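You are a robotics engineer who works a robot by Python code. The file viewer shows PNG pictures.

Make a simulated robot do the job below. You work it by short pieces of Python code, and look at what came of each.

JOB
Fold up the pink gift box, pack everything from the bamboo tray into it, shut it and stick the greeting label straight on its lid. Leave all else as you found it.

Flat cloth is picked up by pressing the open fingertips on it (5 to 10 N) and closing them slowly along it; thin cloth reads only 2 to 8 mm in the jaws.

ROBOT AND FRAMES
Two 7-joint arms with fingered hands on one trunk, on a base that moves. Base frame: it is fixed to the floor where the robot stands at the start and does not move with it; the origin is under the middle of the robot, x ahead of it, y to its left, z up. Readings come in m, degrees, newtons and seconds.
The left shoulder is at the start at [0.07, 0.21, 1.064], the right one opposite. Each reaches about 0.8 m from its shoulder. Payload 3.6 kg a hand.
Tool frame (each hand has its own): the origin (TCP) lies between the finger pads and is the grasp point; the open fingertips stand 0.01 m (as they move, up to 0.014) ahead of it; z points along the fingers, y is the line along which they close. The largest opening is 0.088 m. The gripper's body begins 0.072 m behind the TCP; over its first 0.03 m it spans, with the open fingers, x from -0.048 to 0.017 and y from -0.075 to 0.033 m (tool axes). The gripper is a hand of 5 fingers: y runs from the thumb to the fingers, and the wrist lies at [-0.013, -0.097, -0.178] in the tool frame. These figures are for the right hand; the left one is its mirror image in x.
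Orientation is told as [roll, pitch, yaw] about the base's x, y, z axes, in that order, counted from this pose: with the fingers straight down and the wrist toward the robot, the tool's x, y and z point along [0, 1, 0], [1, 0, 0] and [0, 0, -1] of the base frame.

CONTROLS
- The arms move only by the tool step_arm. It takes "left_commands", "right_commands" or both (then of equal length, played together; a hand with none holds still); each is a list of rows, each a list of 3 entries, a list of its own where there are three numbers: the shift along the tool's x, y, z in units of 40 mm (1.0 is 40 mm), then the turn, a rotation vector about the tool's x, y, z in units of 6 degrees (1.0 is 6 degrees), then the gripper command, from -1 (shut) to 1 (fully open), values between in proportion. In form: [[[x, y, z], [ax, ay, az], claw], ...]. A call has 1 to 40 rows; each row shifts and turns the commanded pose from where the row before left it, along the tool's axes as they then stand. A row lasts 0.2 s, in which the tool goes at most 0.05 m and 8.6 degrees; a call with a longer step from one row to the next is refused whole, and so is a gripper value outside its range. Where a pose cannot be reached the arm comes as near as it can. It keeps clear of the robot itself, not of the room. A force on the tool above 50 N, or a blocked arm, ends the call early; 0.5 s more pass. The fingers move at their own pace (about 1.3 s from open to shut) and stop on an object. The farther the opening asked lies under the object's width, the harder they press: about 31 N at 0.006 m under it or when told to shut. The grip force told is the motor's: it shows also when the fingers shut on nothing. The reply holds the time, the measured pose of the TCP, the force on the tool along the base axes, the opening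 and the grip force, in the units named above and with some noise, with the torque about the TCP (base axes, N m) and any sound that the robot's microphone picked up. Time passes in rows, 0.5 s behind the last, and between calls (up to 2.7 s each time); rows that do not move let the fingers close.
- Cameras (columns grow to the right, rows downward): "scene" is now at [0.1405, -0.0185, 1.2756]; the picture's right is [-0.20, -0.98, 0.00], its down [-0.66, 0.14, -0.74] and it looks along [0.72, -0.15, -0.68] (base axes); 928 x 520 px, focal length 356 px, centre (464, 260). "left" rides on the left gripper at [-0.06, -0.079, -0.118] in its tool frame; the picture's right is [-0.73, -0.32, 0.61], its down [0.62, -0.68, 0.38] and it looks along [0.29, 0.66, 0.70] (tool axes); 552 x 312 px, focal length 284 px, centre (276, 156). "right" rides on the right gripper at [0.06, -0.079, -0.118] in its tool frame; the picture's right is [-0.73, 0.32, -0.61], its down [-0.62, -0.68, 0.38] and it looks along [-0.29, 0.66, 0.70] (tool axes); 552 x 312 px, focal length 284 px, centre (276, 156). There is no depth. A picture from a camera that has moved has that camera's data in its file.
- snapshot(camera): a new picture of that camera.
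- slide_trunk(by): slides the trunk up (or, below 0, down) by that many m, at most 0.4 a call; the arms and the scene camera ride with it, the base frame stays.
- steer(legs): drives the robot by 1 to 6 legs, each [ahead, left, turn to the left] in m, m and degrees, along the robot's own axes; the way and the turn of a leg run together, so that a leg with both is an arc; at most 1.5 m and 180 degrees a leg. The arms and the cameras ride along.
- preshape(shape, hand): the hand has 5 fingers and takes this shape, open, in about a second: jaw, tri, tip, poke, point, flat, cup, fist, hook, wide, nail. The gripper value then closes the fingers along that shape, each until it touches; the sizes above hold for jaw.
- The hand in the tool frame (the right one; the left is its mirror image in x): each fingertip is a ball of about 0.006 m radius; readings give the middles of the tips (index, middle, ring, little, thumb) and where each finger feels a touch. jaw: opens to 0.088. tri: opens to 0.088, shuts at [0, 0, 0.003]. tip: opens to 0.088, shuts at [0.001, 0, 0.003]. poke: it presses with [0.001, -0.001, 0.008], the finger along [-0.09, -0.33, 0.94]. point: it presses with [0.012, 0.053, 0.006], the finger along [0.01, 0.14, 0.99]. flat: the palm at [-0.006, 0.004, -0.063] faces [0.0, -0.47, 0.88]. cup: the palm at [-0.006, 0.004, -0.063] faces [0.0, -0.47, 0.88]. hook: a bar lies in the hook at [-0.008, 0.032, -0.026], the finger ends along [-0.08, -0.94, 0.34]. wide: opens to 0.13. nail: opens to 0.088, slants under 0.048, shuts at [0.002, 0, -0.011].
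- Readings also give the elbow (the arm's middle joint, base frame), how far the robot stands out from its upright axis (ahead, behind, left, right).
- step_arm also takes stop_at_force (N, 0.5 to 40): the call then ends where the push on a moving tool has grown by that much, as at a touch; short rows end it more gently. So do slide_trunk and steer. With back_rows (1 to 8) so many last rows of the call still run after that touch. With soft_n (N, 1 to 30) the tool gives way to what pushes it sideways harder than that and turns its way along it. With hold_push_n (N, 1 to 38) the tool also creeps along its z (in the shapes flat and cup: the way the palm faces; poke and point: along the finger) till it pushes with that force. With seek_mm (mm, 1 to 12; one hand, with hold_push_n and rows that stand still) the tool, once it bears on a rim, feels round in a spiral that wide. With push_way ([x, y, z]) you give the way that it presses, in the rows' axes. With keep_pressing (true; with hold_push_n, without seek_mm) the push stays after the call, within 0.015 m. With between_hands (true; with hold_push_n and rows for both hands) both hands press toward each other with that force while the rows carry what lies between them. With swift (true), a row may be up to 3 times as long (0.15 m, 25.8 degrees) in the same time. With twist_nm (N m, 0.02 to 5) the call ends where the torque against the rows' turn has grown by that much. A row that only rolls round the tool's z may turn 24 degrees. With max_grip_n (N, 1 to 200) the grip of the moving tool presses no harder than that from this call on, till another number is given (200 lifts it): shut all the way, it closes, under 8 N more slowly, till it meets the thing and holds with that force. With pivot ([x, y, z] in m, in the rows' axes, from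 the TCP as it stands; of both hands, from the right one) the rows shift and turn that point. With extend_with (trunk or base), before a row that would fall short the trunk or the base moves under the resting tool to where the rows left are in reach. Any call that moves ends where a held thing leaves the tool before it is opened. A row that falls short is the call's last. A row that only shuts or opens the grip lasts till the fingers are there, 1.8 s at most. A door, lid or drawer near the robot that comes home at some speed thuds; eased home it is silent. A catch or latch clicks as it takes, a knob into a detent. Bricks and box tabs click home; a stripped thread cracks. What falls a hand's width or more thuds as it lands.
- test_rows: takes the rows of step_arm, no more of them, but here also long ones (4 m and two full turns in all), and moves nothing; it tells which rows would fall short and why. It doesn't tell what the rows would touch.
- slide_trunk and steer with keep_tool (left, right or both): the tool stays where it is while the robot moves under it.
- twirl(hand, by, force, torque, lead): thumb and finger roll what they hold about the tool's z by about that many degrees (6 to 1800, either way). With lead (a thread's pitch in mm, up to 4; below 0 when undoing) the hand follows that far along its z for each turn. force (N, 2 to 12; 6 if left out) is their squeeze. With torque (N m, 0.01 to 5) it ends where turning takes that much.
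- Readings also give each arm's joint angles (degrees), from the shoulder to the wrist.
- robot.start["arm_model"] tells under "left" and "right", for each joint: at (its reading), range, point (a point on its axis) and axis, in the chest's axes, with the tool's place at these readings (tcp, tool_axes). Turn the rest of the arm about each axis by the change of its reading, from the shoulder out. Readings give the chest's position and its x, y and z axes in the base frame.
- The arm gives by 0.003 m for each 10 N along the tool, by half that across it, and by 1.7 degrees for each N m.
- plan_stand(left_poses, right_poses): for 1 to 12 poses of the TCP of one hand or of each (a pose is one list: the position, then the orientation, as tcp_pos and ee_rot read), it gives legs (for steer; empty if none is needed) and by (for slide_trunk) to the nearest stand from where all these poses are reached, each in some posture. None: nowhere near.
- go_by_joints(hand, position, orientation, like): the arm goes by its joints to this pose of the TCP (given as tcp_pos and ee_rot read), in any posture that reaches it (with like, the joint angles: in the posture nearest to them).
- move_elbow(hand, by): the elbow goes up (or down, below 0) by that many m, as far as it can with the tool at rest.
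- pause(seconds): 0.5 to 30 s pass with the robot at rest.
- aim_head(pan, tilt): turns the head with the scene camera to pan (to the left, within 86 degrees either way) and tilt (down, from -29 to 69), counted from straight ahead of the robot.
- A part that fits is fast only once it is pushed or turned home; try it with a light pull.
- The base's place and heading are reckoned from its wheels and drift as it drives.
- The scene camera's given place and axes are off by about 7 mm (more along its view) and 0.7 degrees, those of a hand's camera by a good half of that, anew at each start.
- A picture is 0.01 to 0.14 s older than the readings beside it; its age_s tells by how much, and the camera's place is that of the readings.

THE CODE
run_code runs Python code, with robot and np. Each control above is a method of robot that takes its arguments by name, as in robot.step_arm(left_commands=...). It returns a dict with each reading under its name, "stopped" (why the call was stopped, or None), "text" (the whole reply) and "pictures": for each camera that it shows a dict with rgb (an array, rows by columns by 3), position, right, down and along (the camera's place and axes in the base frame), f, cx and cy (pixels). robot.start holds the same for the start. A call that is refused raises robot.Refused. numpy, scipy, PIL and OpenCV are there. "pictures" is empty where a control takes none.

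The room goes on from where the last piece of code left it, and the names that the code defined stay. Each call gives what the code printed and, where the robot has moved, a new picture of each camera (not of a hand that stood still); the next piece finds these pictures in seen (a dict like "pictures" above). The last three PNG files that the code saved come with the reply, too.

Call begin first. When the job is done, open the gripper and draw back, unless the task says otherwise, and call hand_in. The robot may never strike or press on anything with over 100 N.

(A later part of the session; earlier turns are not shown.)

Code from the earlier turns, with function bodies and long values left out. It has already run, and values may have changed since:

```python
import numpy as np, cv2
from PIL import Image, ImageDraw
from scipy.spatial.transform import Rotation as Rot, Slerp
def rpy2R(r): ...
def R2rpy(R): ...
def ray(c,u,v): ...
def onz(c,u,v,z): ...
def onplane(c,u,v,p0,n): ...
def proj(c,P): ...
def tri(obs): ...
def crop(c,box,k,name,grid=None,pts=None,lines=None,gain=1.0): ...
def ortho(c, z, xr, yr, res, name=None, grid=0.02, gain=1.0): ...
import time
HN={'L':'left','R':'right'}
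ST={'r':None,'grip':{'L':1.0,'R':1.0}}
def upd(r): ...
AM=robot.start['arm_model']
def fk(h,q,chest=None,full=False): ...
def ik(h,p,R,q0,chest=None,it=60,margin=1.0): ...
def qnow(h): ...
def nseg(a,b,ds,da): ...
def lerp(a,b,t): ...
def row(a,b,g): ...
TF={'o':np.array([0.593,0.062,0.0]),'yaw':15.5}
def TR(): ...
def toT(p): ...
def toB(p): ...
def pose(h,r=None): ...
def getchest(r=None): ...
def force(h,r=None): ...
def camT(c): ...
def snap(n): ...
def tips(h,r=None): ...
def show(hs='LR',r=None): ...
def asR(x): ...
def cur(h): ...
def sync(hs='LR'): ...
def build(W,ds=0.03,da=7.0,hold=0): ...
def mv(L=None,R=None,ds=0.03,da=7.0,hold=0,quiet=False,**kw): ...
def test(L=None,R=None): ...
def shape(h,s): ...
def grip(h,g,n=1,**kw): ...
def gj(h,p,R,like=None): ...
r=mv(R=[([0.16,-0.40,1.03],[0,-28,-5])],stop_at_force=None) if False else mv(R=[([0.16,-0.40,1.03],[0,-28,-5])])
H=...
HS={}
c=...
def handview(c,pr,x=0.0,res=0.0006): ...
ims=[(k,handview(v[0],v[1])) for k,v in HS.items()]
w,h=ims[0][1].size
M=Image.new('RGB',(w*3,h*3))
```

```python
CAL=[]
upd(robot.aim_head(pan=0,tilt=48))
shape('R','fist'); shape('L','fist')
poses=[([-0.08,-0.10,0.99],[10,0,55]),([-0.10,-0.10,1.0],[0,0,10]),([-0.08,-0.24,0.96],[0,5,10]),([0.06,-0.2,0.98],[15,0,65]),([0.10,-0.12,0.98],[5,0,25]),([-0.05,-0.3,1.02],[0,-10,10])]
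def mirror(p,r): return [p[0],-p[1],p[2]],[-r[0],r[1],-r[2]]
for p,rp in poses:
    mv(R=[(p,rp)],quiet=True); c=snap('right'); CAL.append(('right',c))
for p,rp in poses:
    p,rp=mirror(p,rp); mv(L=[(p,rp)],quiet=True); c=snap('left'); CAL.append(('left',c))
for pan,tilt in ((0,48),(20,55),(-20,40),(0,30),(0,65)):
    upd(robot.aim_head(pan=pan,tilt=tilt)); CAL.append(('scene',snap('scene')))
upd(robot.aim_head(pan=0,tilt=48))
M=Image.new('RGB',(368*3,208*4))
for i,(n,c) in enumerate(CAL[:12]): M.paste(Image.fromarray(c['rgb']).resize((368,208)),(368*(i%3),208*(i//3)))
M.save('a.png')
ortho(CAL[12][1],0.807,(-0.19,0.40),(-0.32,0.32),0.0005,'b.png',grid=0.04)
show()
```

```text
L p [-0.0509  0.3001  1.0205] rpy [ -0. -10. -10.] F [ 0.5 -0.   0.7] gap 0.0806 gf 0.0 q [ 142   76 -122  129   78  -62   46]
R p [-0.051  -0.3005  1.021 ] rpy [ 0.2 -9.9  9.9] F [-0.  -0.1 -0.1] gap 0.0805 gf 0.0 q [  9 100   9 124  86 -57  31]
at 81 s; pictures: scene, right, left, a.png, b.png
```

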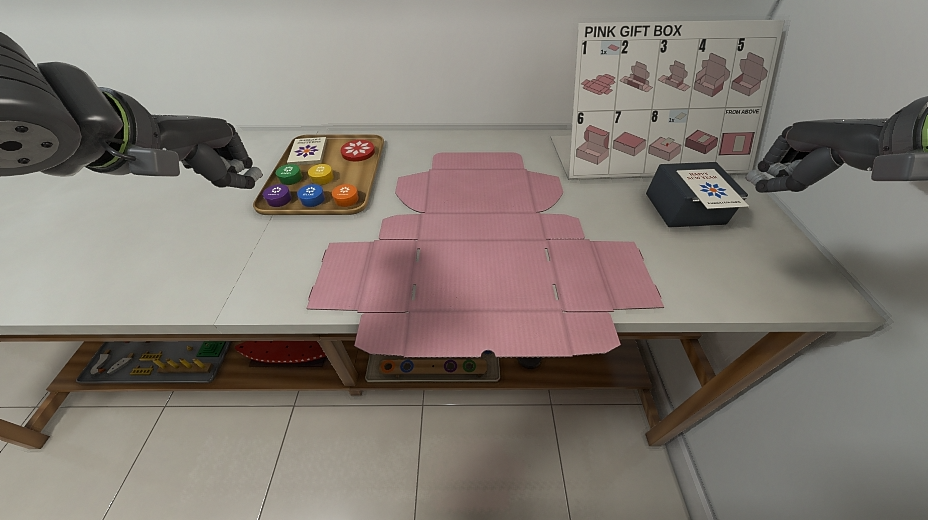

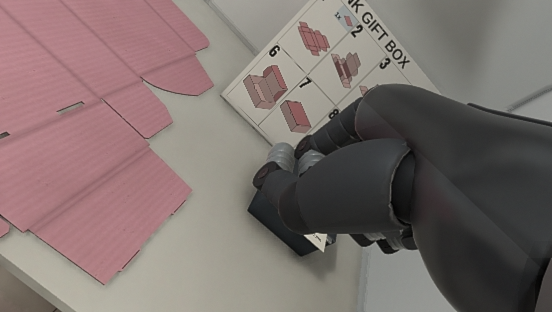

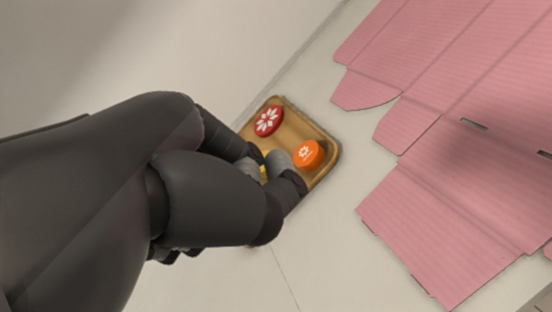

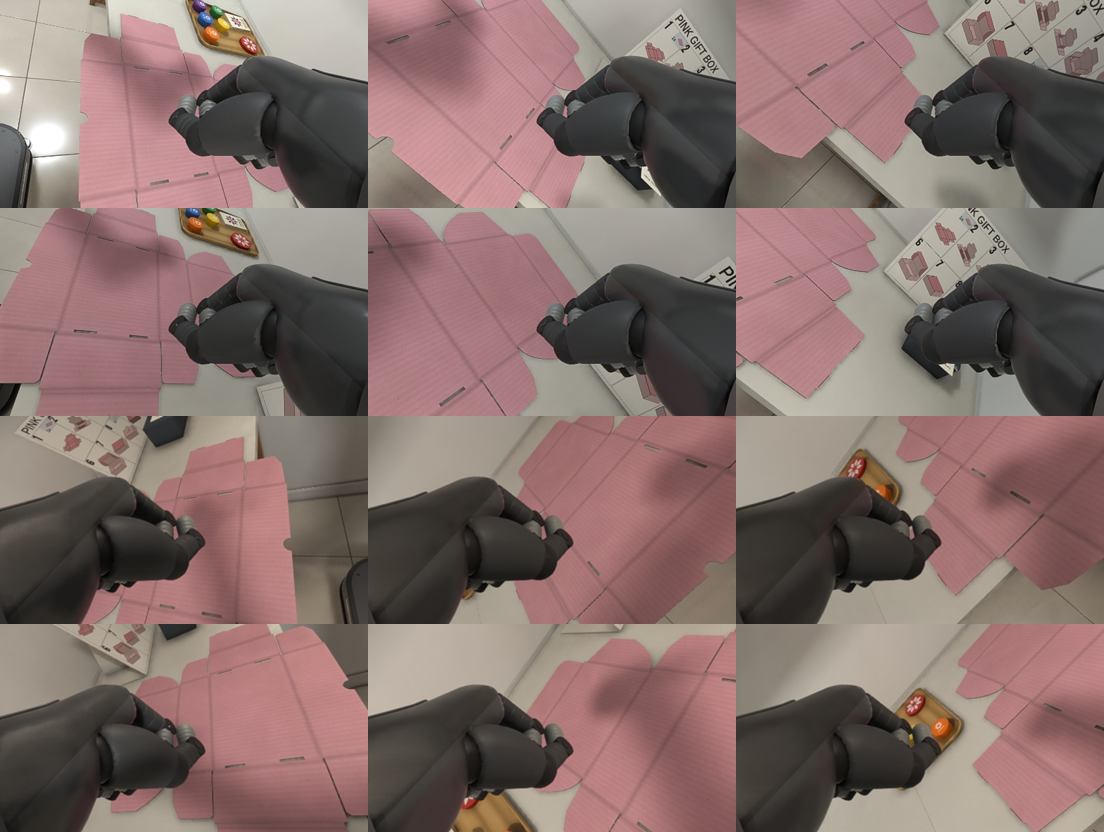

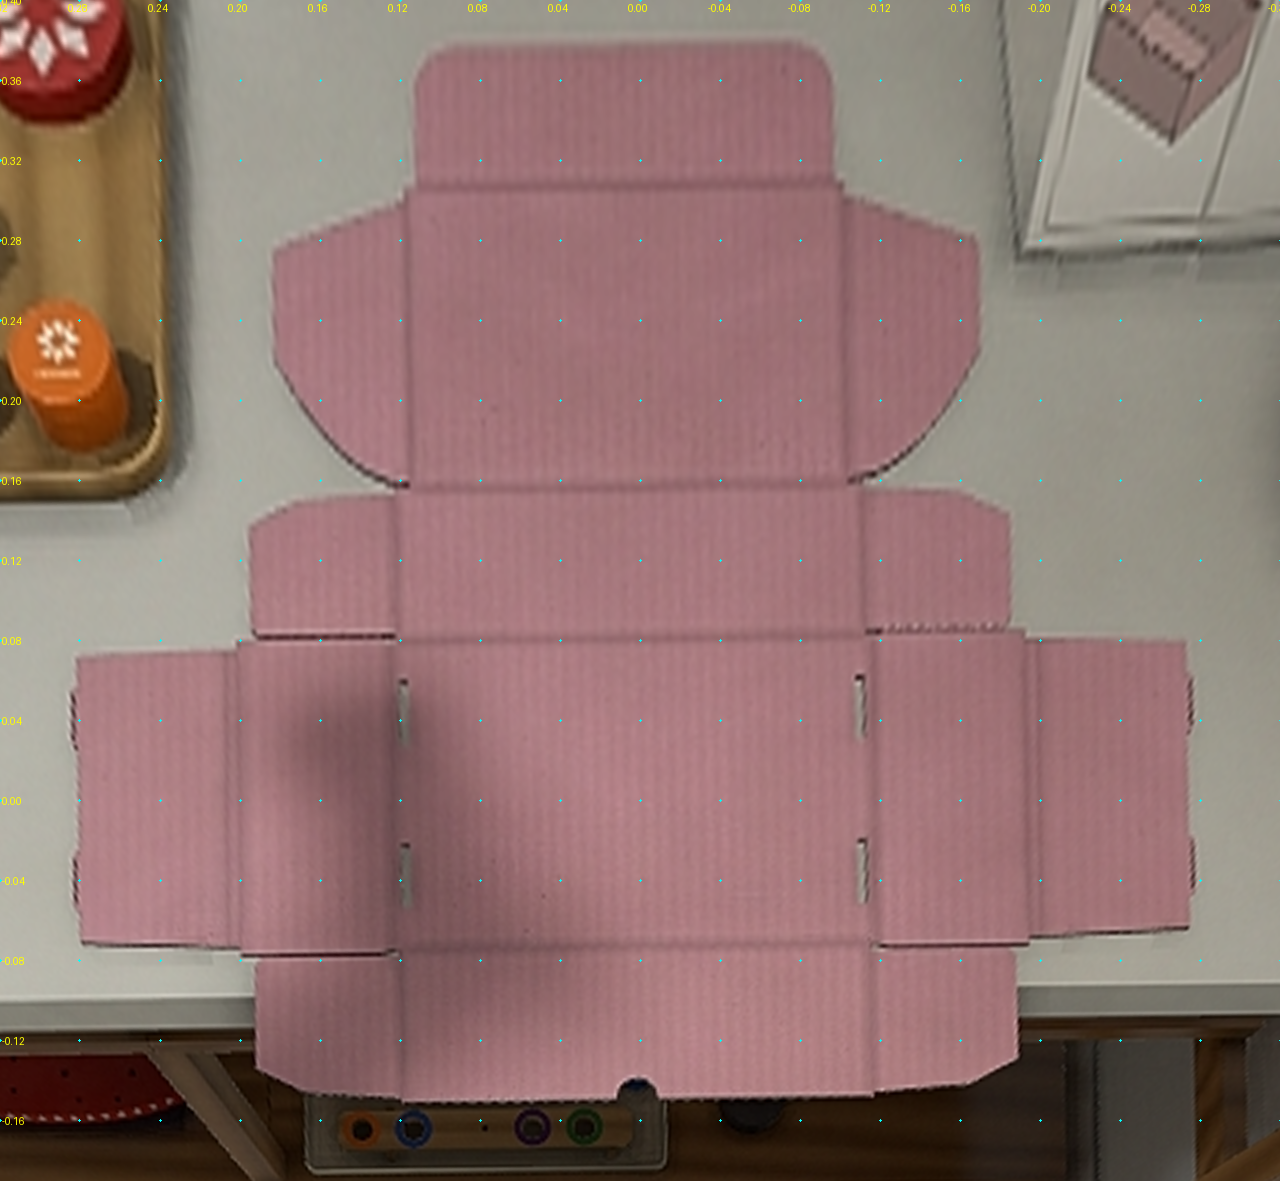

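```python
shape('R','poke')
def touch(h,p,R,dz=0.04,f=2.5):
    mv(**{h:[(p,R)]},quiet=True)
    r=mv(**{h:[(np.array(p)-[0,0,dz],R)]},ds=0.002,stop_at_force=f)
    r=upd(robot.pause(seconds=0.6)); show(h); print('tips',tips(h)[0])
touch('R',[-0.03,-0.34,0.835],[0,-10,20])
mv(R=[([-0.03,-0.34,0.85],None),([-0.03,-0.06,0.85],None)],quiet=True)
touch('R',[-0.03,-0.06,0.835],[0,-10,20])
print(ST['r']['text'])
mv(R=[([-0.03,-0.06,0.88],None)])
```

```text
STOPPED: stopped in row 16 (right hand): the force on the tool changed by as much as was asked; the commanded pose now lies on the row's line, as far along as the tool got
R p [-0.0303 -0.3378  0.8091] rpy [ 0.5 -9.9 19.6] F [-0.4 -0.4  0.5] gap 0.0001 gf 0.0 q [ 13  88 -31 112  75 -28   9]
  | right joints allow a turn about the tool's z of: [0.0, 0.0]
  | stopped in row 16 (right hand): the force on the tool changed by as much as was asked; the commanded pose now lies on the row's line, as far along as the tool got
  err R [-0.3  2.2 14.1] mm 0.6 deg
R p [-0.0305 -0.3377  0.8092] rpy [ 0.4 -9.9 19.6] F [ 0.3 -0.3 -1.5] gap 0.0001 gf 0.1 q [ 13  88 -31 112  75 -28   9]
  | left_mean force: [0.16, -0.03, -0.02]
  | right_mean force: [-0.18, 0.03, -0.06]
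tips [-0.0308 -0.3353  0.807 ]
STOPPED: stopped in row 14 (right hand): the force on the tool changed by as much as was asked; the commanded pose now lies on the row's line, as far along as the tool got
R p [-0.0319 -0.0587  0.811 ] rpy [ -0.4 -10.   20.3] F [ 0.2 -0.8  1.3] gap 0.0001 gf 0.0 q [ 50  47 -65 127  27 -72  55]
  | right_touch: [[0.0048, 0.0034, 0.0091], -, -, -, -]
  | right joints allow a turn about the tool's z of: [10.0, -210.0]
  | stopped in row 14 (right hand): the force on the tool changed by as much as was asked; the commanded pose now lies on the row's line, as far along as the tool got
  err R [-1.9  1.3 16. ] mm 0.5 deg
R p [-0.0315 -0.0587  0.811 ] rpy [ -0.4 -10.1  20.4] F [-0.3  0.5  0.9] gap 0.0001 gf 0.1 q [ 50  47 -65 127  27 -72  55]
  | left_mean force: [-0.06, -0.34, 0.09]
  | right_mean force: [-0.38, 0.22, 0.86]
  | right_touch: [[0.0042, 0.0051, 0.0085], -, -, -, -]
tips [-0.0306 -0.0561  0.8083]
time: 96.2
left_tcp_pos: [0.463, 0.3385, 1.0195]
left_ee_rot: [-0.1, -10.0, 5.6]
left_wrist_force: [0.4, 0.8, 0.2]
left_mean force: [-0.06, -0.34, 0.09]
left_moment: [-0.01, 0.03, 0.0]
left_finger_gap: 0.0806
left_grip_force: 0.0
left_shape: fist
left_fingertips: [[-0.0051, -0.0056, -0.0489], [0.0077, -0.0056, -0.049], [0.0208, -0.0079, -0.0538], [0.0311, -0.0081, -0.0561], [-0.0164, 0.0147, -0.0163]]
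left_joint angles: [141.6, 76.8, -122.5, 129.0, 77.7, -61.8, 46.0]
left_elbow: [0.0805, 0.4782, 1.1325]
right_tcp_pos: [0.5783, -0.003, 0.811]
right_ee_rot: [-0.4, -10.1, 35.9]
right_wrist_force: [-0.4, 0.4, 0.9]
right_mean force: [-0.38, 0.22, 0.86]
right_moment: [-0.03, 0.0, -0.03]
right_finger_gap: 0.0001
right_grip_force: 0.1
right_shape: poke
right_fingertips: [[0.0021, 0.0013, 0.003], [-0.0069, -0.0031, -0.0399], [-0.0208, -0.0053, -0.046], [-0.0311, -0.0074, -0.0525], [0.0051, -0.0028, -0.0344]]
right_touch: [[0.0042, 0.0051, 0.0085], -, -, -, -]
right_joint angles: [49.7, 46.7, -64.8, 126.8, 27.2, -71.7, 54.6]
right_elbow: [0.441, -0.3752, 0.9303]
trunk travel left (down, up): [-0.604, 0.336]
robot x, y, heading: [0.0845, -0.0403, 16.1]
stands out: [0.521, 0.267, 0.574, 0.487]
chest position: [0.0874, -0.0437, 1.0681]
chest axes: [[0.9607, 0.2774, -0.0019], [-0.2774, 0.9607, -0.0006], [0.0016, 0.0011, 1.0]]
head pan, tilt: [-0.1, 47.9]
R p [-0.0288 -0.0609  0.8805] rpy [ -0.4 -10.   20.3] F [ 1.  -0.3  0.6] gap 0.0001 gf 0.0 q [ 63  48 -66 130  38 -76  57]
  | right joints allow a turn about the tool's z of: [130.0, -180.0]
  err R [ 1.2 -0.9  0.5] mm 0.1 deg
at 97 s; pictures: scene, right
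```

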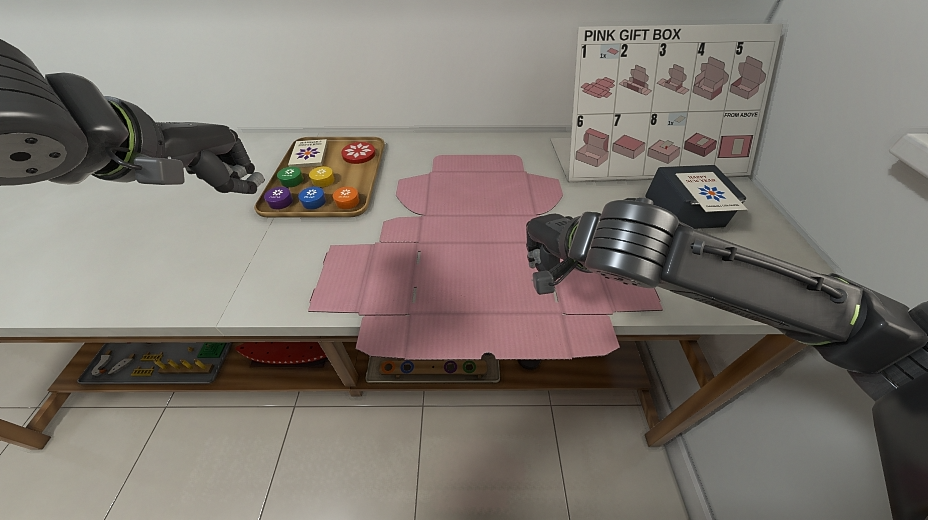

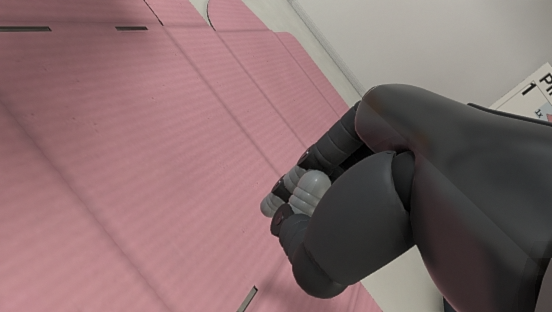

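```python
from scipy.optimize import least_squares
def pinkness(rgb):
    f=rgb.astype(np.float32); return np.clip(((f[...,0]-f[...,1])/(f.sum(-1)/3+25)-0.06)/0.2,0,1.0)
def corr(c,x):
    B=np.array([c['right'],c['down'],c['along']]).T
    u,_,vt=np.linalg.svd(B);B=u@vt
    d=dict(c); d['position']=c['position']+B@x[:3]; B2=B@Rot.from_rotvec(x[3:6]).as_matrix()
    d['right'],d['down'],d['along']=B2.T; return d
def patch(c,img,P,half,res=0.0005):
    t=np.arange(-half,half+1)*res
    X,Y=np.meshgrid(P[0]+t,P[1]+t,indexing='ij')
    uv=proj(c,np.stack([X,Y,np.full_like(X,P[2])],-1)).astype(np.float32)-0.5
    return cv2.remap(img,uv[...,0],uv[...,1],cv2.INTER_LINEAR),uv
def handmask(n,shape_):
    m=np.ones(shape_,np.float32)
    if n=='right': cv2.fillPoly(m,[np.int32([[245,165],[275,135],[370,78],[552,110],[552,312],[420,312],[270,245]])],0)
    if n=='left': cv2.fillPoly(m,[np.int32([[312,175],[280,140],[190,85],[0,120],[0,312],[140,312],[285,250]])],0)
    return m
feat=[(0.044,0.118),(-0.038,0.117),(0.047,-0.110),(-0.035,-0.111),(0.071,0.281),(-0.071,0.279),(0.079,-0.273),(-0.064,-0.275),(0.078,0.197),(0.083,-0.188),(-0.076,0.196),(-0.073,-0.191),(0.138,0.195),(0.143,-0.185),(0.275,0.183),(0.282,-0.168),(0.30,0.116),(0.303,-0.10),(0.372,0.106),(0.374,-0.09),(0.158,0.13),(0.16,-0.12),(-0.143,0.002),(-0.134,0.191),(-0.128,-0.189)]
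ZP=0.8025
X={'scene':np.zeros(6),'left':np.zeros(6),'right':np.zeros(6)}
FP=np.array([[a,b,ZP] for a,b in feat])
PK=[pinkness(c['rgb']) for n,c in CAL]
ref=CAL[12][1]
# reference patches from the scene picture
FP=np.array([onz(ref,*proj(ref,[a,b,0.807]),ZP) for a,b in feat]); refuv=proj(ref,FP)
for it in range(3):
    obs=[]
    rc=corr(ref,X['scene']); RP=np.array([onz(rc,*uv,ZP) for uv in refuv])
    for j,P in enumerate(RP):
        T,_=patch(rc,PK[12],P,44)
        for k,(n,c) in enumerate(CAL):
            cc=corr(c,X[n]); sr=36 if it==0 else 10
            if (P-cc['position'])@cc['along']<0.05: continue
            I,uv=patch(cc,PK[k],P,44+sr); mk,_=patch(cc,handmask(n,PK[k].shape),P,44+(10 if it==0 else 2))
            if mk.min()<0.99: continue
            res=cv2.matchTemplate(I,T,cv2.TM_CCOEFF_NORMED); a,b=np.unravel_index(res.argmax(),res.shape)
            if res.max()<0.7 or a in(0,2*sr) or b in (0,2*sr): continue
            da=0.5*(res[a-1,b]-res[a+1,b])/(res[a-1,b]-2*res[a,b]+res[a+1,b]); db=0.5*(res[a,b-1]-res[a,b+1])/(res[a,b-1]-2*res[a,b]+res[a,b+1])
            Q=P+np.array([a+da-sr,b+db-sr,0])*0.0005
            obs.append((k,j,proj(cc,Q)))
    def fun(x):
        Xs={'scene':x[:6],'left':x[6:12],'right':x[12:18]}; F=np.c_[x[19:].reshape(-1,2),np.full(len(FP),x[18])]
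        cs=[corr(c,Xs[n]) for n,c in CAL]
        e=[(proj(cs[k],F[j])-uv)/0.5 for k,j,uv in obs]
        pr=[x[:3]/0.006,x[3:6]/0.012,x[6:9]/0.004,x[9:12]/0.007,x[12:15]/0.004,x[15:18]/0.007,[(x[18]-ZP)/0.0007],(F[:,:2]-FP[:,:2]).ravel()/0.05]
        return np.concatenate(e+pr)
    x0=np.r_[X['scene'],X['left'],X['right'],ZP,FP[:,:2].ravel()]
    sol=least_squares(fun,x0,loss='soft_l1',x_scale=0.001); x=sol.x
    X={'scene':x[:6],'left':x[6:12],'right':x[12:18]}
    e=fun(x)[:2*len(obs)].reshape(-1,2)*0.5
    print(len(obs),'median px',np.median(np.linalg.norm(e,axis=1)),'z',x[18]); print(X)
for k in range(len(CAL)):
    ee=[e[i] for i,o in enumerate(obs) if o[0]==k]; print(k,CAL[k][0],len(ee),np.round(np.mean(ee,0),2) if ee else '',end=' | ')
XC=X
acc=0;wsum=0
xs=np.arange(0.40,-0.18,-0.0005);ys=np.arange(0.30,-0.30,-0.0005);XX,YY=np.meshgrid(xs,ys,indexing='ij');PP=np.stack([XX,YY,np.full_like(XX,x[18])],-1)
for n,c in CAL:
    cc=corr(c,XC[n]); uv=proj(cc,PP).astype(np.float32)-0.5
    w=cv2.remap(cv2.blur(cv2.erode(handmask(n,c['rgb'].shape[:2]),np.ones((15,15)),borderValue=0),(15,15),borderType=cv2.BORDER_CONSTANT),uv[...,0],uv[...,1],cv2.INTER_LINEAR)
    dep=(PP-cc['position'])@cc['along']; w=w*(dep>0.03)/(np.linalg.norm(PP-cc['position'],axis=-1)**6)*(2 if n=='right' else 1)
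    acc=acc+cv2.remap(c['rgb'],uv[...,0],uv[...,1],cv2.INTER_CUBIC)*w[...,None];wsum=wsum+w
FUSE=(acc/wsum[...,None]).astype(np.uint8)
im=Image.fromarray(FUSE);d=ImageDraw.Draw(im)
for a in np.arange(-0.16,0.4,0.04):
    d.text((0,(0.4-a)/0.0005-5),'%.2f'%a,fill=(255,255,0))
    for b in np.arange(-0.28,0.3,0.04):
        u,v=(0.3-b)/0.0005,(0.4-a)/0.0005; d.ellipse([u-1,v-1,u+1,v+1],fill=(0,255,255)); d.text((u-10,0),'%.2f'%b,fill=(255,255,0))
im.save('a.png')
```

```text
189 median px 0.23170928370091373 z 0.8008980690424882
{'scene': array([-0.0071, -0.0016, -0.0065,  0.0007, -0.004 , -0.0045]), 'left': array([ 0.0014, -0.0001,  0.009 , -0.0031,  0.0002,  0.004 ]), 'right': array([-0.0041,  0.0012,  0.0054, -0.0016, -0.0055,  0.0025])}
204 median px 0.21847746362505205 z 0.8008905217365113
{'scene': array([-0.0077, -0.0012, -0.0066,  0.0015, -0.0035, -0.0046]), 'left': array([ 0.001 ,  0.0001,  0.0094, -0.0027,  0.0004,  0.0041]), 'right': array([-0.0035, -0.0002,  0.0051, -0.0047, -0.0063,  0.0009])}
203 median px 0.22164438848231516 z 0.8008820495227513
{'scene': array([-0.0077, -0.0013, -0.0066,  0.0015, -0.0036, -0.0046]), 'left': array([ 0.001 ,  0.0001,  0.0094, -0.0026,  0.0004,  0.0041]), 'right': array([-0.0035, -0.0001,  0.0051, -0.0044, -0.0063,  0.0009])}
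0 right 9 [ 0.09 -0.53] | 1 right 5 [0.68 0.22] | 2 right 9 [-0.24  0.22] | 3 right 11 [-0.01  0.15] | 4 right 4 [ 0.22 -1.01] | 5 right 8 [-0.18  0.16] | 6 left 8 [-0.39  0.28] | 7 left 4 [0.25 0.84] | 8 left 9 [ 0.29 -0.28] | 9 left 8 [ 0.26 -0.3 ] | 10 left 5 [-0.28  0.55] | 11 left 8 [-0.11 -0.48] | 12 scene 25 [-0.    0.06] | 13 scene 23 [-0.03  0.11] | 14 scene 23 [-0.05 -0.07] | 15 scene 23 [-0.06 -0.03] | 16 scene 21 [ 0.12 -0.04] |
at 97 s; pictures: a.png
```

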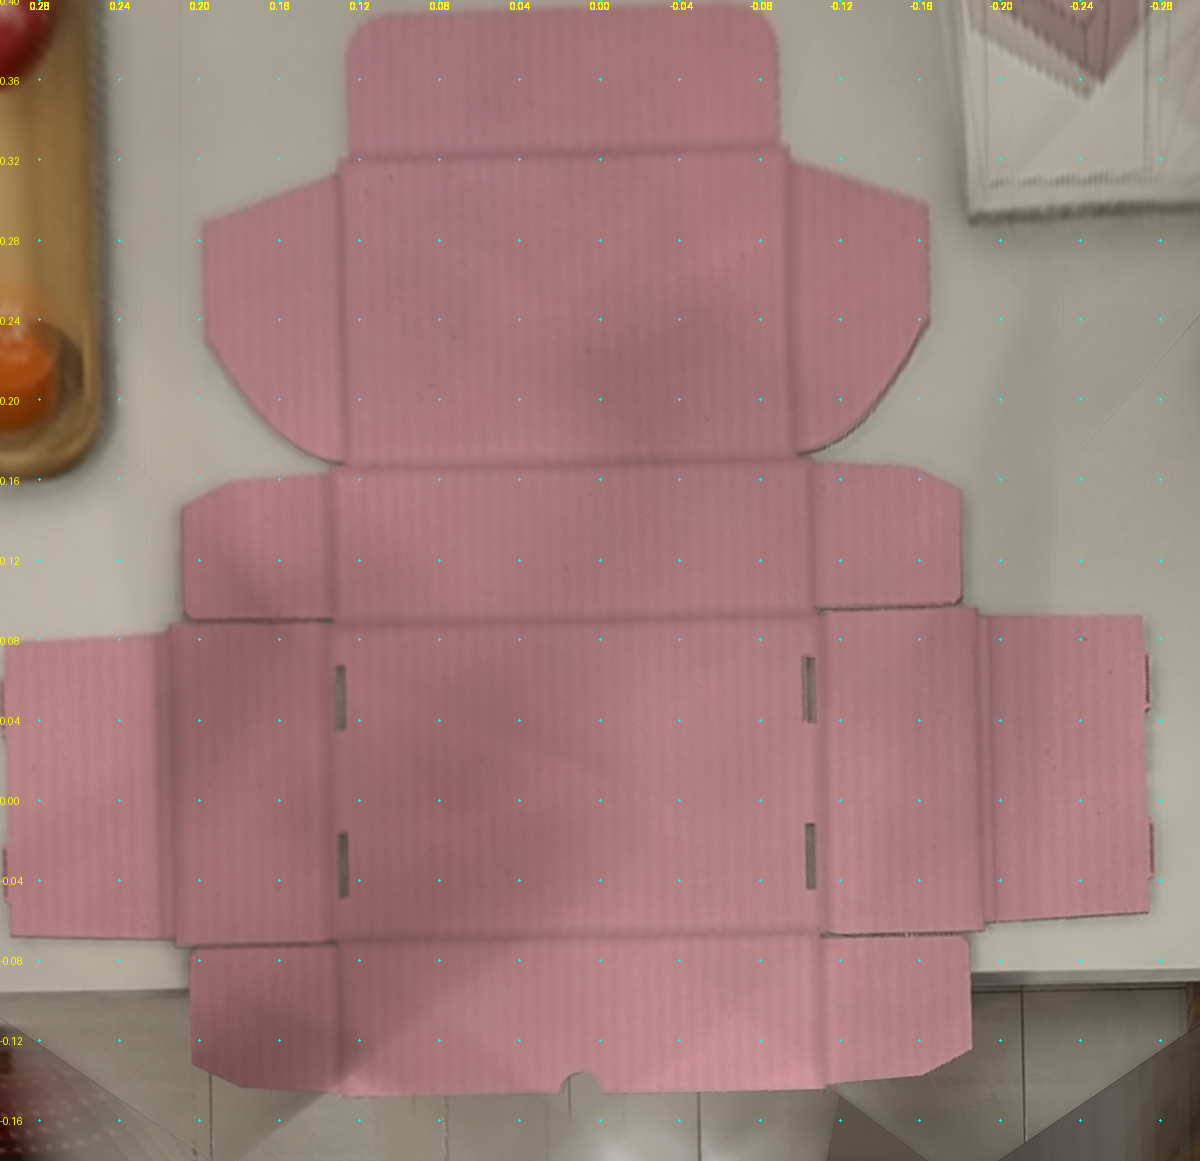

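```python
TF['o']=toB([0.0115,0.0121,0]); TF['yaw']+=1.1; sync()
print(TF, XC)
lib5 = r'''
ZT=0.800; ZC=0.8015
def snap(n):
    r=robot.snapshot(camera=n); return corr(camT(r['pictures'][n]),XC[n])
def sn(n): return corr(camT(seen[n]),XC[n])
PAN={}
def addp(n,par,hp,ax,poly): PAN[n]=dict(par=par,hp=np.array(hp+(0,),float),ax=np.array(ax,float),poly=np.c_[np.array(poly,float),np.zeros(len(poly))])
addp('base',None,(0,0),(0,0,1),[(-.079,-.1235),(-.079,.1235),(.079,.1235),(.079,-.1235)])
addp('F','base',(-.079,0),(0,1,0),[(-.079,-.1205),(-.157,-.1205),(-.157,.1205),(-.079,.1205)])
addp('B','base',(.079,0),(0,-1,0),[(.079,-.12),(.157,-.12),(.157,.12),(.079,.12)])
addp('lid','B',(.157,0),(0,-1,0),[(.157,-.1125),(.3125,-.1125),(.3125,.1125),(.157,.1125)])
addp('tuck','lid',(.3125,0),(0,-1,0),[(.3125,-.108),(.365,-.108),(.379,-.102),(.3845,-.088),(.3845,.088),(.379,.102),(.365,.108),(.3125,.108)])
for s,n in ((1,'L'),(-1,'R')):
    m=lambda P:[(a,s*b) for a,b in P]
    addp('fe'+n,'F',(0,s*.1205),(s,0,0),m([(-.0815,.1205),(-.0815,.195),(-.139,.195),(-.151,.171),(-.154,.1205)]))
    addp('be'+n,'B',(0,s*.12),(s,0,0),m([(.0815,.12),(.0815,.195),(.139,.195),(.151,.171),(.154,.12)]))
    addp('w'+n,'lid',(0,s*.1125),(s,0,0),m([(.159,.1125),(.163,.128),(.178,.148),(.2,.167),(.223,.181),(.28,.181),(.304,.1125)]))
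    addp('o'+n,'base',(0,s*.1235),(s,0,0),m([(-.0805,.1235),(-.0805,.2025),(.0805,.2025),(.0805,.1235)]))
    addp('t'+n,'o'+n,(0,s*.2025),(s,0,0),m([(-.0765,.2025),(-.0765,.209),(.0765,.209),(.0765,.2025)]))
    addp('i'+n,'t'+n,(0,s*.209),(s,0,0),m([(-.0765,.209),(-.074,.2845),(.074,.2845),(.0765,.209)]))
BX={k:0.0 for k in PAN if k!='base'}; BX.update(x=0.,y=0.,yaw=0.,z=0.,pitch=0.,roll=0.)
def panT(n,B=None):
    B=B or BX; T=np.eye(4)
    if n=='base':
        T[:3,:3]=Rot.from_euler('xyz',[B['roll'],B['pitch'],B['yaw']],degrees=True).as_matrix(); T[:3,3]=[B['x'],B['y'],ZC+B['z']]; return T
    P=PAN[n]; Rm=Rot.from_rotvec(P['ax']*np.radians(B[n])).as_matrix(); T[:3,:3]=Rm; T[:3,3]=P['hp']-Rm@P['hp']
    return panT(P['par'],B)@T
def pp(n,q,B=None,**kw):
    B=dict(B or BX,**kw); T=panT(n,B); q=np.array(q,float)
    if q.shape[-1]==2: q=np.concatenate([q,np.zeros(q.shape[:-1]+(1,))],-1)
    return q@T[:3,:3].T+T[:3,3]
def boxlines(B=None): return [np.vstack([pp(n,P['poly'],B),pp(n,P['poly'][:1],B)]) for n,P in PAN.items()]
def over(c,name,box=None,k=2.5,grid=None,model=True,gain=1.15,pad=15):
    L=boxlines()
    if box is None:
        uv=proj(c,np.vstack(L)); H,W=c['rgb'].shape[:2]
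        box=(int(max(0,uv[:,0].min()-pad)),int(max(0,uv[:,1].min()-pad)),int(min(W,uv[:,0].max()+pad)),int(min(H,uv[:,1].max()+pad)))
    L=[l for l in L if ((l-c['position'])@c['along']).min()>0.01]
    return crop(c,box,k,name,grid=grid,lines=L if model else None,gain=gain)
def fitb(obs,free,B=None):
    B=B or BX
    def f(x):
        b=dict(B,**dict(zip(free,x))); return np.concatenate([proj(c,pp(n,q,b))-np.array(uv) for c,n,q,uv in obs])
    s=least_squares(f,[B[k] for k in free],x_scale=[0.001 if k in 'xyz' else 1 for k in free])
    B.update({k:float(v) for k,v in zip(free,s.x)}); print({k:round(B[k],4) for k in free},'res',np.round(s.fun,1))
def at(tip,R,off): 
    R=asR(R); return (np.array(tip,float)-R@np.array(off,float),R)
def mx(h,v): return np.array(v,float)*([-1,1,1] if h=='L' else [1,1,1])
FLAT=(-0.0085,0.082,-0.0105)
'''
open('lib5.py','w').write(lib5); exec(lib5)
over(sn('scene'),'a.png',k=2.5)
print('elbows',toT(ST['r']['left_elbow']),toT(ST['r']['right_elbow']),getchest()[0])
test(L=[([0.02,0.04,0.90],[0,0,-70]),([0.02,0.04,0.81],[0,0,-70])])
test(R=[at([-0.19,-0.06,0.86],[0,-20,20],FLAT),at([-0.19,-0.06,0.78],[0,-20,20],FLAT),at([-0.135,-0.06,0.78],[0,-20,20],FLAT),at([-0.05,-0.06,0.86],[0,-20,20],FLAT)])
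```

```text
{'o': array([0.6008, 0.0767, 0.    ]), 'yaw': 16.6} {'scene': array([-0.0077, -0.0013, -0.0066,  0.0015, -0.0036, -0.0046]), 'left': array([ 0.001 ,  0.0001,  0.0094, -0.0026,  0.0004,  0.0041]), 'right': array([-0.0035, -0.0001,  0.0051, -0.0044, -0.0063,  0.0009])}
elbows [-0.3839  0.5317  1.1346] [-0.2585 -0.3909  0.9807] [-0.5284  0.0303  1.0696]
every row is in reach
left fingertips at the last pose, as now bent (base frame): [[0.602, 0.121, 0.86], [0.612, 0.129, 0.86], [0.621, 0.139, 0.864], [0.629, 0.145, 0.867], [0.605, 0.098, 0.827]]
right hand would fall short: row 1, 2, 3, 4 (row 1: joint 4 at its end (1 is at the shoulder); short by 0.16 m and 7.0 degrees; the last pose is in reach with the trunk moved by 0.05 m; with extend_with the robot looks for a place from which the rows are in reach)
right fingertips at the last pose, as now bent (base frame): [[0.506, -0.029, 0.819], [0.497, -0.047, 0.858], [0.501, -0.062, 0.863], [0.505, -0.071, 0.868], [0.491, -0.037, 0.853]]
at 97 s; pictures: scene, a.png
```

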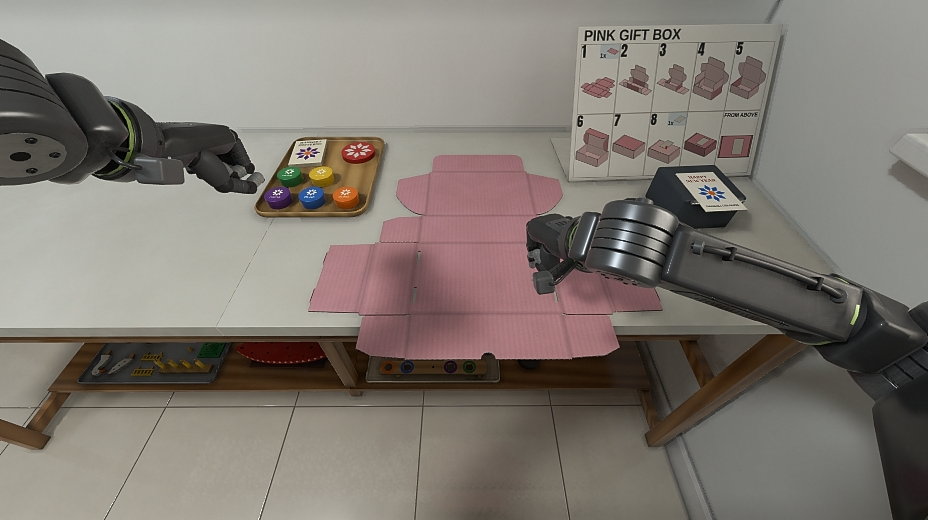

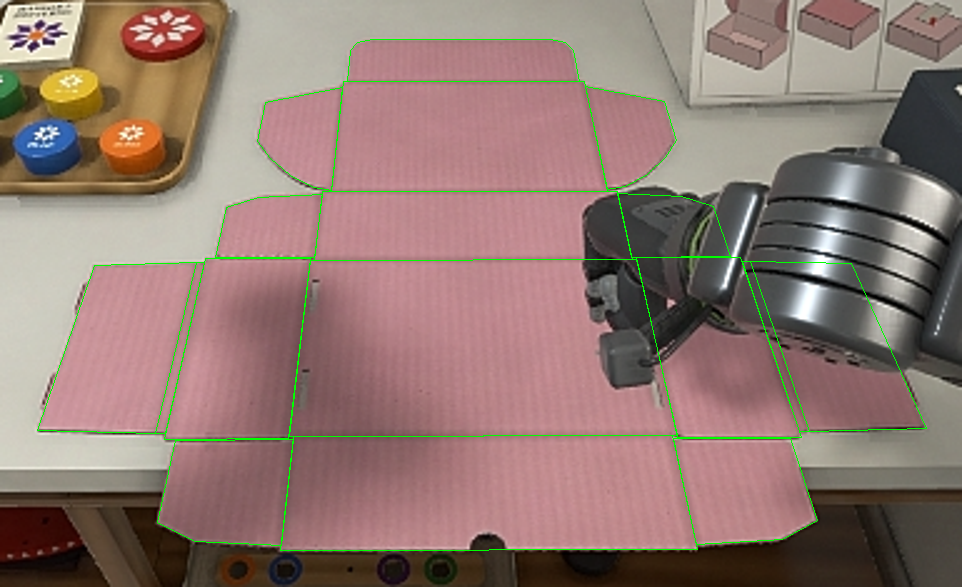

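```python
mv(R=[([-0.06,-0.14,0.92],[0,-15,25])],quiet=True)
r=upd(robot.slide_trunk(by=0.10)); sync(); show()
shape('R','flat'); shape('L','jaw')
test(L=[([0.02,0.04,0.90],[0,0,-70]),([0.02,0.04,0.81],[0,0,-70])])
for yaw in (15,30):
  test(R=[at([-0.18,-0.05,0.88],[0,-20,yaw],FLAT),at([-0.18,-0.05,0.78],[0,-20,yaw],FLAT),at([-0.135,-0.05,0.78],[0,-20,yaw],FLAT),at([-0.05,-0.05,0.86],[0,-20,yaw],FLAT)])
```

```text
L p [-0.0575  0.2899  1.1197] rpy [ -0.1  -9.9 -11.1] F [-0.3 -0.2 -0.7] gap 0.0806 gf 0.1 q [ 142   77 -122  129   78  -62   46]
R p [-0.0593 -0.139   1.0188] rpy [  0.3 -15.   25.1] F [ 0.  -0.3 -0.6] gap 0.0001 gf 0.0 q [ 65  68 -62 136  52 -60  46]
every row is in reach
left fingertips at the last pose, as now bent (base frame): [[0.631, 0.081, 0.806], [0.644, 0.089, 0.806], [0.653, 0.1, 0.808], [0.661, 0.11, 0.822], [0.579, 0.157, 0.808]]
right hand would fall short: row 1, 2, 3, 4 (row 1: joint 4 at its end (1 is at the shoulder); short by 0.223 m and 10.0 degrees; another posture of the arm reaches the last pose; with extend_with the robot looks for a place from which the rows are in reach)
right fingertips at the last pose, as now bent (base frame): [[0.554, 0.026, 0.869], [0.572, 0.016, 0.867], [0.575, -0.005, 0.869], [0.567, -0.032, 0.872], [0.509, 0.027, 0.875]]
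right hand would fall short: row 1, 2, 3 (row 1: joint 4 at its end (1 is at the shoulder); short by 0.208 m and 6.0 degrees; another posture of the arm reaches the last pose; with extend_with the robot looks for a place from which the rows are in reach)
right fingertips at the last pose, as now bent (base frame): [[0.552, 0.022, 0.869], [0.571, 0.017, 0.867], [0.579, -0.002, 0.869], [0.579, -0.031, 0.872], [0.507, 0.012, 0.875]]
at 102 s; pictures: scene, right, left
```

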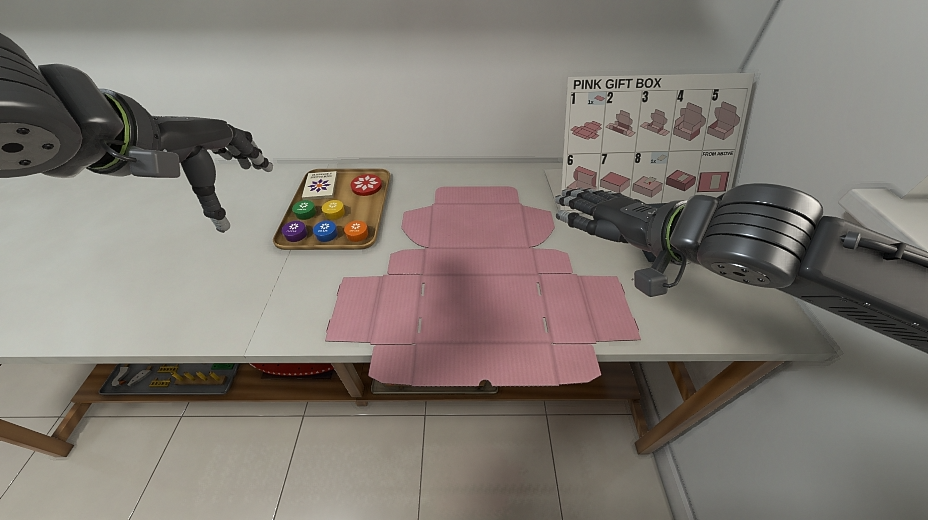

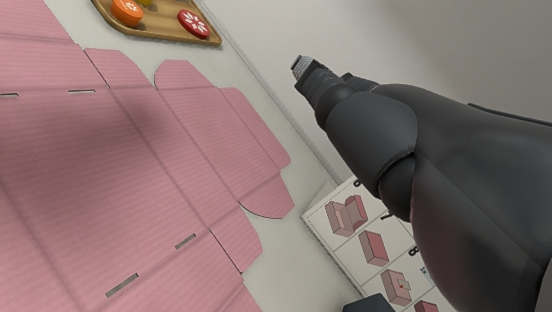

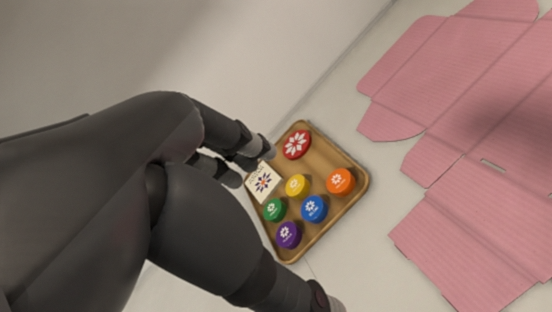

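```python
lib6 = r'''
_A={}
for h in 'LR':
    m=AM[HN[h]]; ax=np.array(m['axis']);ax/=np.linalg.norm(ax,axis=1)[:,None]
    K=np.array([[[0,-a[2],a[1]],[a[2],0,-a[0]],[-a[1],a[0],0]] for a in ax]); Rt=np.array(m['tool_axes']).T;u,_,vt=np.linalg.svd(Rt)
    _A[h]=(ax,np.array(m['point']),K,K@K,np.array(m['at']),np.array(m['tcp']),u@vt,np.array(m['range']))
def fk(h,q,chest=None,full=False):
    ax,pt,K,K2,q0,tcp,Rt,rg=_A[h]
    cp,cR=chest if chest is not None else getchest()
    t=np.radians(np.array(q)-q0); Ri=np.eye(3)+np.sin(t)[:,None,None]*K+(1-np.cos(t))[:,None,None]*K2
    R=cR;p=cp;pts=np.empty((7,3));axs=np.empty((7,3))
    for i in range(7):
        pts[i]=R@pt[i]+p;axs[i]=R@ax[i];R=R@Ri[i];p=pts[i]-R@pt[i]
    if full: return R@tcp+p,R@Rt,pts,axs
    return R@tcp+p,R@Rt
def _rv(R):
    v=np.array([R[2,1]-R[1,2],R[0,2]-R[2,0],R[1,0]-R[0,1]])/2;s=np.linalg.norm(v);a=np.arctan2(s,(np.trace(R)-1)/2)
    return v*(a/s if s>1e-9 else 1)
def ik(h,p,R,q0,chest=None,it=60,null=1.0):
    chest=chest if chest is not None else getchest()
    rg=_A[h][7];lo=rg[:,0]+1;hi=rg[:,1]-1
    q=np.clip(np.array(q0,float),lo,hi)
    for k in range(it):
        pq,RR,pts,axs=fk(h,q,chest,True)
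        e=np.r_[p-pq,0.25*_rv(R@RR.T)]
        J=np.vstack([np.cross(axs,pq-pts).T,0.25*axs.T])
        g=null*8*(np.exp(-(q-lo)/10)-np.exp(-(hi-q)/10))*(k<it-8)
        act=np.ones(7,bool)
        for _ in range(3):
            Ja=J*act; Ji=Ja.T@np.linalg.inv(Ja@Ja.T+1e-4*np.eye(6))
            dq=np.degrees(Ji@e)+(g*act-Ji@(Ja@g))
            bad=((q<=lo)&(dq<0))|((q>=hi)&(dq>0))
            if not (bad&act).any(): break
            act&=~bad
        dq*=min(1,15/max(abs(dq).max(),1e-9)); q=np.clip(q+dq,lo,hi)
        if np.linalg.norm(e)<3e-4 and abs(dq).max()<0.3: break
    return q,np.linalg.norm(e)
def marg(h,q):
    rg=_A[h][7]; m=np.minimum(q-rg[:,0],rg[:,1]-q); return m.min(),int(m.argmin())+1
def chest_at(x=None,y=None,z=None,yaw=None):
    cp,cR=getchest(); cp=cp.copy()
    for i,v in enumerate((x,y,z)):
        if v is not None: cp[i]=v
    if yaw is not None: cR=Rot.from_euler('z',yaw,degrees=True).as_matrix()
    return cp,cR
SEED={'R':[[20,60,-20,110,60,-40,30],[-30,120,30,100,90,-40,40],[10,20,0,90,0,0,0],[40,40,-60,110,20,-60,50],[0,60,0,90,-80,40,0]]}
SEED['L']=[[-a[0]*0+a[0],a[1],a[2],a[3],a[4],a[5],a[6]] for a in SEED['R']]
def track(h,poses,chest=None,q0=None,pr=True,tag=''):
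    chest=chest if chest is not None else getchest(); best=None
    poses=[(np.array(w[0],float),asR(w[1])) for w in poses]
    for s in ([q0] if q0 is not None else [qnow(h)]+SEED[h]):
        q,e=ik(h,*poses[0],s,chest,it=80); out=[(q,e)]
        if e>0.003 and best is not None: continue
        for a,b in zip(poses[:-1],poses[1:]):
            k=nseg(a,b,0.05,15); ee=0
            for j in range(1,k+1): q,e=ik(h,*lerp(a,b,j/k),q,chest,it=25); ee=max(ee,e)
            out.append((q,ee))
        sc=min(marg(h,q)[0] for q,e in out)-1000*max(e for q,e in out)
        if best is None or sc>best[0]+3: best=(sc,out)
    if pr:
        out=best[1]; el=np.array([fk(h,q,chest,True)[2][3] for q,e in out])
        print(tag,h,'score %.0f'%best[0],[('%.0f/j%d'%marg(h,q))+('!%.0fmm'%(e*1000) if e>0.002 else '') for q,e in out],'q0',np.round(out[0][0]).astype(int),'elb',np.round(el[0],2),np.round(el[-1],2))
    return best
'''
open('lib6.py','w').write(lib6); exec(lib6)
t0=time.time()
for cx in (-0.53,-0.62,-0.70):
  for cz in (1.0,1.08,1.17):
    for yaw in (10,35):
      track('R',[at([-0.18,-0.05,0.88],[0,-20,yaw],FLAT),at([-0.18,-0.05,0.78],[0,-20,yaw],FLAT),at([-0.135,-0.05,0.78],[0,-20,yaw],FLAT),at([-0.05,-0.05,0.86],[0,-20,yaw],FLAT)],chest_at(x=cx,z=cz),tag=str((cx,cz,yaw)))
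print(time.time()-t0)
```

```text
(-0.53, 1.0, 10) R score -110 ['1/j4!111mm', '1/j2!101mm', '1/j3!61mm', '1/j4!58mm'] q0 [ 151  -14 -118  143   77  -67  148] elb [-0.31 -0.08  1.25] [-0.23 -0.28  1.17]
(-0.53, 1.0, 35) R score -114 ['1/j4!115mm', '1/j4!103mm', '1/j4!48mm', '1/j4!40mm'] q0 [ 133   71 -141  143   68  -26   40] elb [-0.37 -0.47  1.06] [-0.32 -0.45  1.05]
(-0.53, 1.08, 10) R score -92 ['1/j2!93mm', '1/j2!77mm', '1/j2!70mm', '1/j3!59mm'] q0 [ 124  -22 -140  143   45  -80  171] elb [-0.22 -0.05  1.22] [-0.19 -0.27  1.17]
(-0.53, 1.08, 35) R score -87 ['1/j3!88mm', '1/j4!54mm', '2/j4', '5/j4'] q0 [  97   72 -146  143  -34  -30  107] elb [-0.35 -0.47  1.07] [-0.31 -0.45  1.05]
(-0.53, 1.17, 10) R score -20 ['1/j4!21mm', '16/j4', '18/j4', '13/j4'] q0 [  0  43 -74 143 -44 -80  69] elb [-0.46 -0.37  0.93] [-0.42 -0.34  0.91]
(-0.53, 1.17, 35) R score -22 ['1/j4!23mm', '15/j4', '19/j4', '16/j4'] q0 [  39   70 -103  143  -35  -46   85] elb [-0.39 -0.46  1.06] [-0.33 -0.44  1.07]
(-0.62, 1.0, 10) R score -58 ['1/j4!59mm', '1/j3!51mm', '1/j3', '13/j4'] q0 [ 119   29 -119  143   44  -80  114] elb [-0.3  -0.31  1.12] [-0.31 -0.34  1.11]
(-0.62, 1.0, 35) R score -42 ['1/j4!43mm', '1/j4!34mm', '6/j4', '18/j4'] q0 [ 103   69 -109  143   46  -41   57] elb [-0.42 -0.46  1.02] [-0.37 -0.42  1.05]
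(-0.62, 1.08, 10) R score -38 ['1/j3!39mm', '3/j6!28mm', '8/j6', '4/j6'] q0 [ 118    8 -146  143   21  -80  148] elb [-0.27 -0.21  1.21] [-0.39 -0.35  0.88]
(-0.62, 1.08, 35) R score -23 ['1/j4!24mm', '9/j4', '16/j4', '23/j4'] q0 [  74   69 -102  143   13  -41   69] elb [-0.43 -0.46  1.04] [-0.37 -0.42  1.05]
(-0.62, 1.17, 10) R score 5 ['5/j4', '22/j4', '28/j4', '20/j6'] q0 [ -8  30 -42 139 -22 -69  44] elb [-0.57 -0.32  0.89] [-0.48 -0.29  0.89]
(-0.62, 1.17, 35) R score 7 ['7/j4', '24/j4', '31/j4', '33/j4'] q0 [ 31  65 -75 137  -4 -42  63] elb [-0.47 -0.45  1.04] [-0.39 -0.41  1.04]
(-0.7, 1.0, 10) R score 2 ['2/j4', '5/j6', '13/j6', '25/j3'] q0 [ 118   39 -124  142   30  -73  111] elb [-0.4  -0.36  1.1 ] [-0.38 -0.34  1.08]
(-0.7, 1.0, 35) R score 7 ['7/j4', '13/j4', '22/j4', '38/j4'] q0 [ 62  63 -64 137  45 -54  45] elb [-0.49 -0.44  0.93] [-0.43 -0.4   0.93]
(-0.7, 1.08, 10) R score 2 ['2/j6', '6/j6', '13/j6', '23/j6'] q0 [  91   42 -117  138   12  -79  104] elb [-0.39 -0.37  1.07] [-0.38 -0.35  1.06]
(-0.7, 1.08, 35) R score 11 ['11/j4', '22/j4', '31/j4', '42/j4'] q0 [ 51  62 -69 133  29 -45  48] elb [-0.5  -0.44  0.98] [-0.43 -0.39  0.99]
(-0.7, 1.17, 10) R score 16 ['16/j4', '25/j2', '25/j2', '25/j2'] q0 [-10   0 -19 128 -10 -62   6] elb [-0.66 -0.17  0.86] [-0.54 -0.18  0.88]
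(-0.7, 1.17, 35) R score 20 ['20/j4', '37/j4', '45/j4', '52/j4'] q0 [ 40  58 -73 124  12 -36  53] elb [-0.51 -0.43  1.03] [-0.43 -0.38  1.06]
2.2570972442626953
at 102 s; pictures: none, as the robot has not moved
```

```python
r=upd(robot.steer(legs=[[-0.10,-0.02,0.5]])); sync(); print(getchest()[0])
upd(robot.aim_head(pan=0,tilt=45))
def edgefit(cs,free,pans=None,B=None,rng=(5,3,2),pr=True):
    # fits outer silhouette edges (pink against non-pink)
    B=B or BX; pans=pans or list(PAN)
    for rad in rng:
        obs=[]
        for c in cs:
            pk=pinkness(cv2.GaussianBlur(c['rgb'],(0,0),0.6)); H,W=pk.shape; gr=c['rgb'].mean(-1)
            msk=np.zeros((H,W),np.uint8)
            for n,P in PAN.items():
                w=pp(n,P['poly'],B)
                if ((w-c['position'])@c['along']).min()>0.01: cv2.fillPoly(msk,[np.round(proj(c,w)*8-4).astype(np.int32)],1,shift=3)
            for n in pans:
                poly=PAN[n]['poly']; w=pp(n,poly,B)
                if ((w-c['position'])@c['along']).min()<0.01: continue
                cen=proj(c,w.mean(0))
                for a,b in zip(poly,np.roll(poly,-1,0)):
                    k=int(np.linalg.norm(b-a)/0.008)
                    if k<1: continue
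                    ua,ub=proj(c,pp(n,a,B)),proj(c,pp(n,b,B)); t=ub-ua
                    if np.linalg.norm(t)<3: continue
                    nn=np.array([t[1],-t[0]])/np.linalg.norm(t); nn*=np.sign(nn@(ua-cen))
                    for s in (np.arange(k)+0.5)/k:
                        q=a+(b-a)*s; uv=proj(c,pp(n,q,B)); o=uv+nn*3.0
                        if not(rad+4<uv[0]<W-rad-4 and rad+4<uv[1]<H-rad-4) or msk[int(o[1]),int(o[0])]: continue
                        ts=np.arange(-rad-1.5,rad+1.6,0.25); S=(uv+ts[:,None]*nn-0.5).astype(np.float32)
                        v=cv2.remap(pk,S[:,0][None],S[:,1][None],cv2.INTER_LINEAR)[0]
                        if v[:3].mean()<0.7 or v[-3:].mean()>0.3: continue
                        i=np.where((v[:-1]>=0.5)&(v[1:]<0.5))[0]
                        if len(i)!=1: continue
                        i=i[0]; obs.append((c,n,q,uv+nn*(ts[i]+0.25*(v[i]-0.5)/(v[i]-v[i+1])),nn))
        x0=np.array([B[k] for k in free]); sc=np.array([0.001 if k in ('x','y','z') else 0.5 for k in free])
        grp={}
        for c,n,q,uv,nn in obs: grp.setdefault((id(c),n),[c,n,[],[],[]]); g=grp[(id(c),n)]; g[2].append(q);g[3].append(uv);g[4].append(nn)
        def f(x):
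            b=dict(B,**dict(zip(free,x)))
            return np.concatenate([((proj(c,pp(n,np.array(q),b))-np.array(uv))*np.array(nn)).sum(1) for c,n,q,uv,nn in grp.values()]+[(x-x0)/sc*0.03])
        s=least_squares(f,x0,x_scale=sc,loss='cauchy',f_scale=0.5); B.update({k:float(v) for k,v in zip(free,s.x)})
    if pr: print({k:round(B[k],4 if k in 'xyz' else 1) for k in free},'n',len(obs),'med',round(float(np.median(abs(s.fun))),2))
c=snap('scene'); edgefit([c],['x','y','yaw'])
def rebase():
    TF['o']=toB([BX['x'],BX['y'],0]); TF['yaw']+=BX['yaw']; BX.update(x=0.,y=0.,yaw=0.); sync()
rebase(); REF0=snap('scene')
print(track('L',[([0.0,0.04,0.90],[0,-10,-45]),([0.01,0.04,0.81],[0,-10,-45])],q0=qnow('L')) is None)
test(L=[([0.0,0.04,0.90],[0,-10,-45]),([0.01,0.04,0.81],[0,-10,-45])])
test(R=[at([-0.18,-0.05,0.86],[0,-20,25],FLAT),at([-0.18,-0.05,0.78],[0,-20,25],FLAT),at([-0.135,-0.05,0.78],[0,-20,25],FLAT),at([-0.05,-0.05,0.86],[0,-20,25],FLAT)])
```

```text
[-0.6251  0.0106  1.1644]
{'x': -0.0008, 'y': 0.0002, 'yaw': 0.1} n 225 med 0.2
 L score 26 ['26/j3', '29/j3'] q0 [  96   24 -121   80   87  -18   18] elb [-0.27  0.33  1.18] [-0.27  0.3   1.11]
False
every row is in reach
left fingertips at the last pose, as now bent (base frame): [[0.638, 0.09, 0.817], [0.646, 0.102, 0.816], [0.652, 0.114, 0.819], [0.655, 0.129, 0.834], [0.555, 0.141, 0.8]]
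every row is in reach
right fingertips at the last pose, as now bent (base frame): [[0.551, 0.025, 0.869], [0.57, 0.018, 0.867], [0.577, -0.002, 0.868], [0.573, -0.03, 0.871], [0.506, 0.018, 0.875]]
at 108 s; pictures: scene, right, left
```

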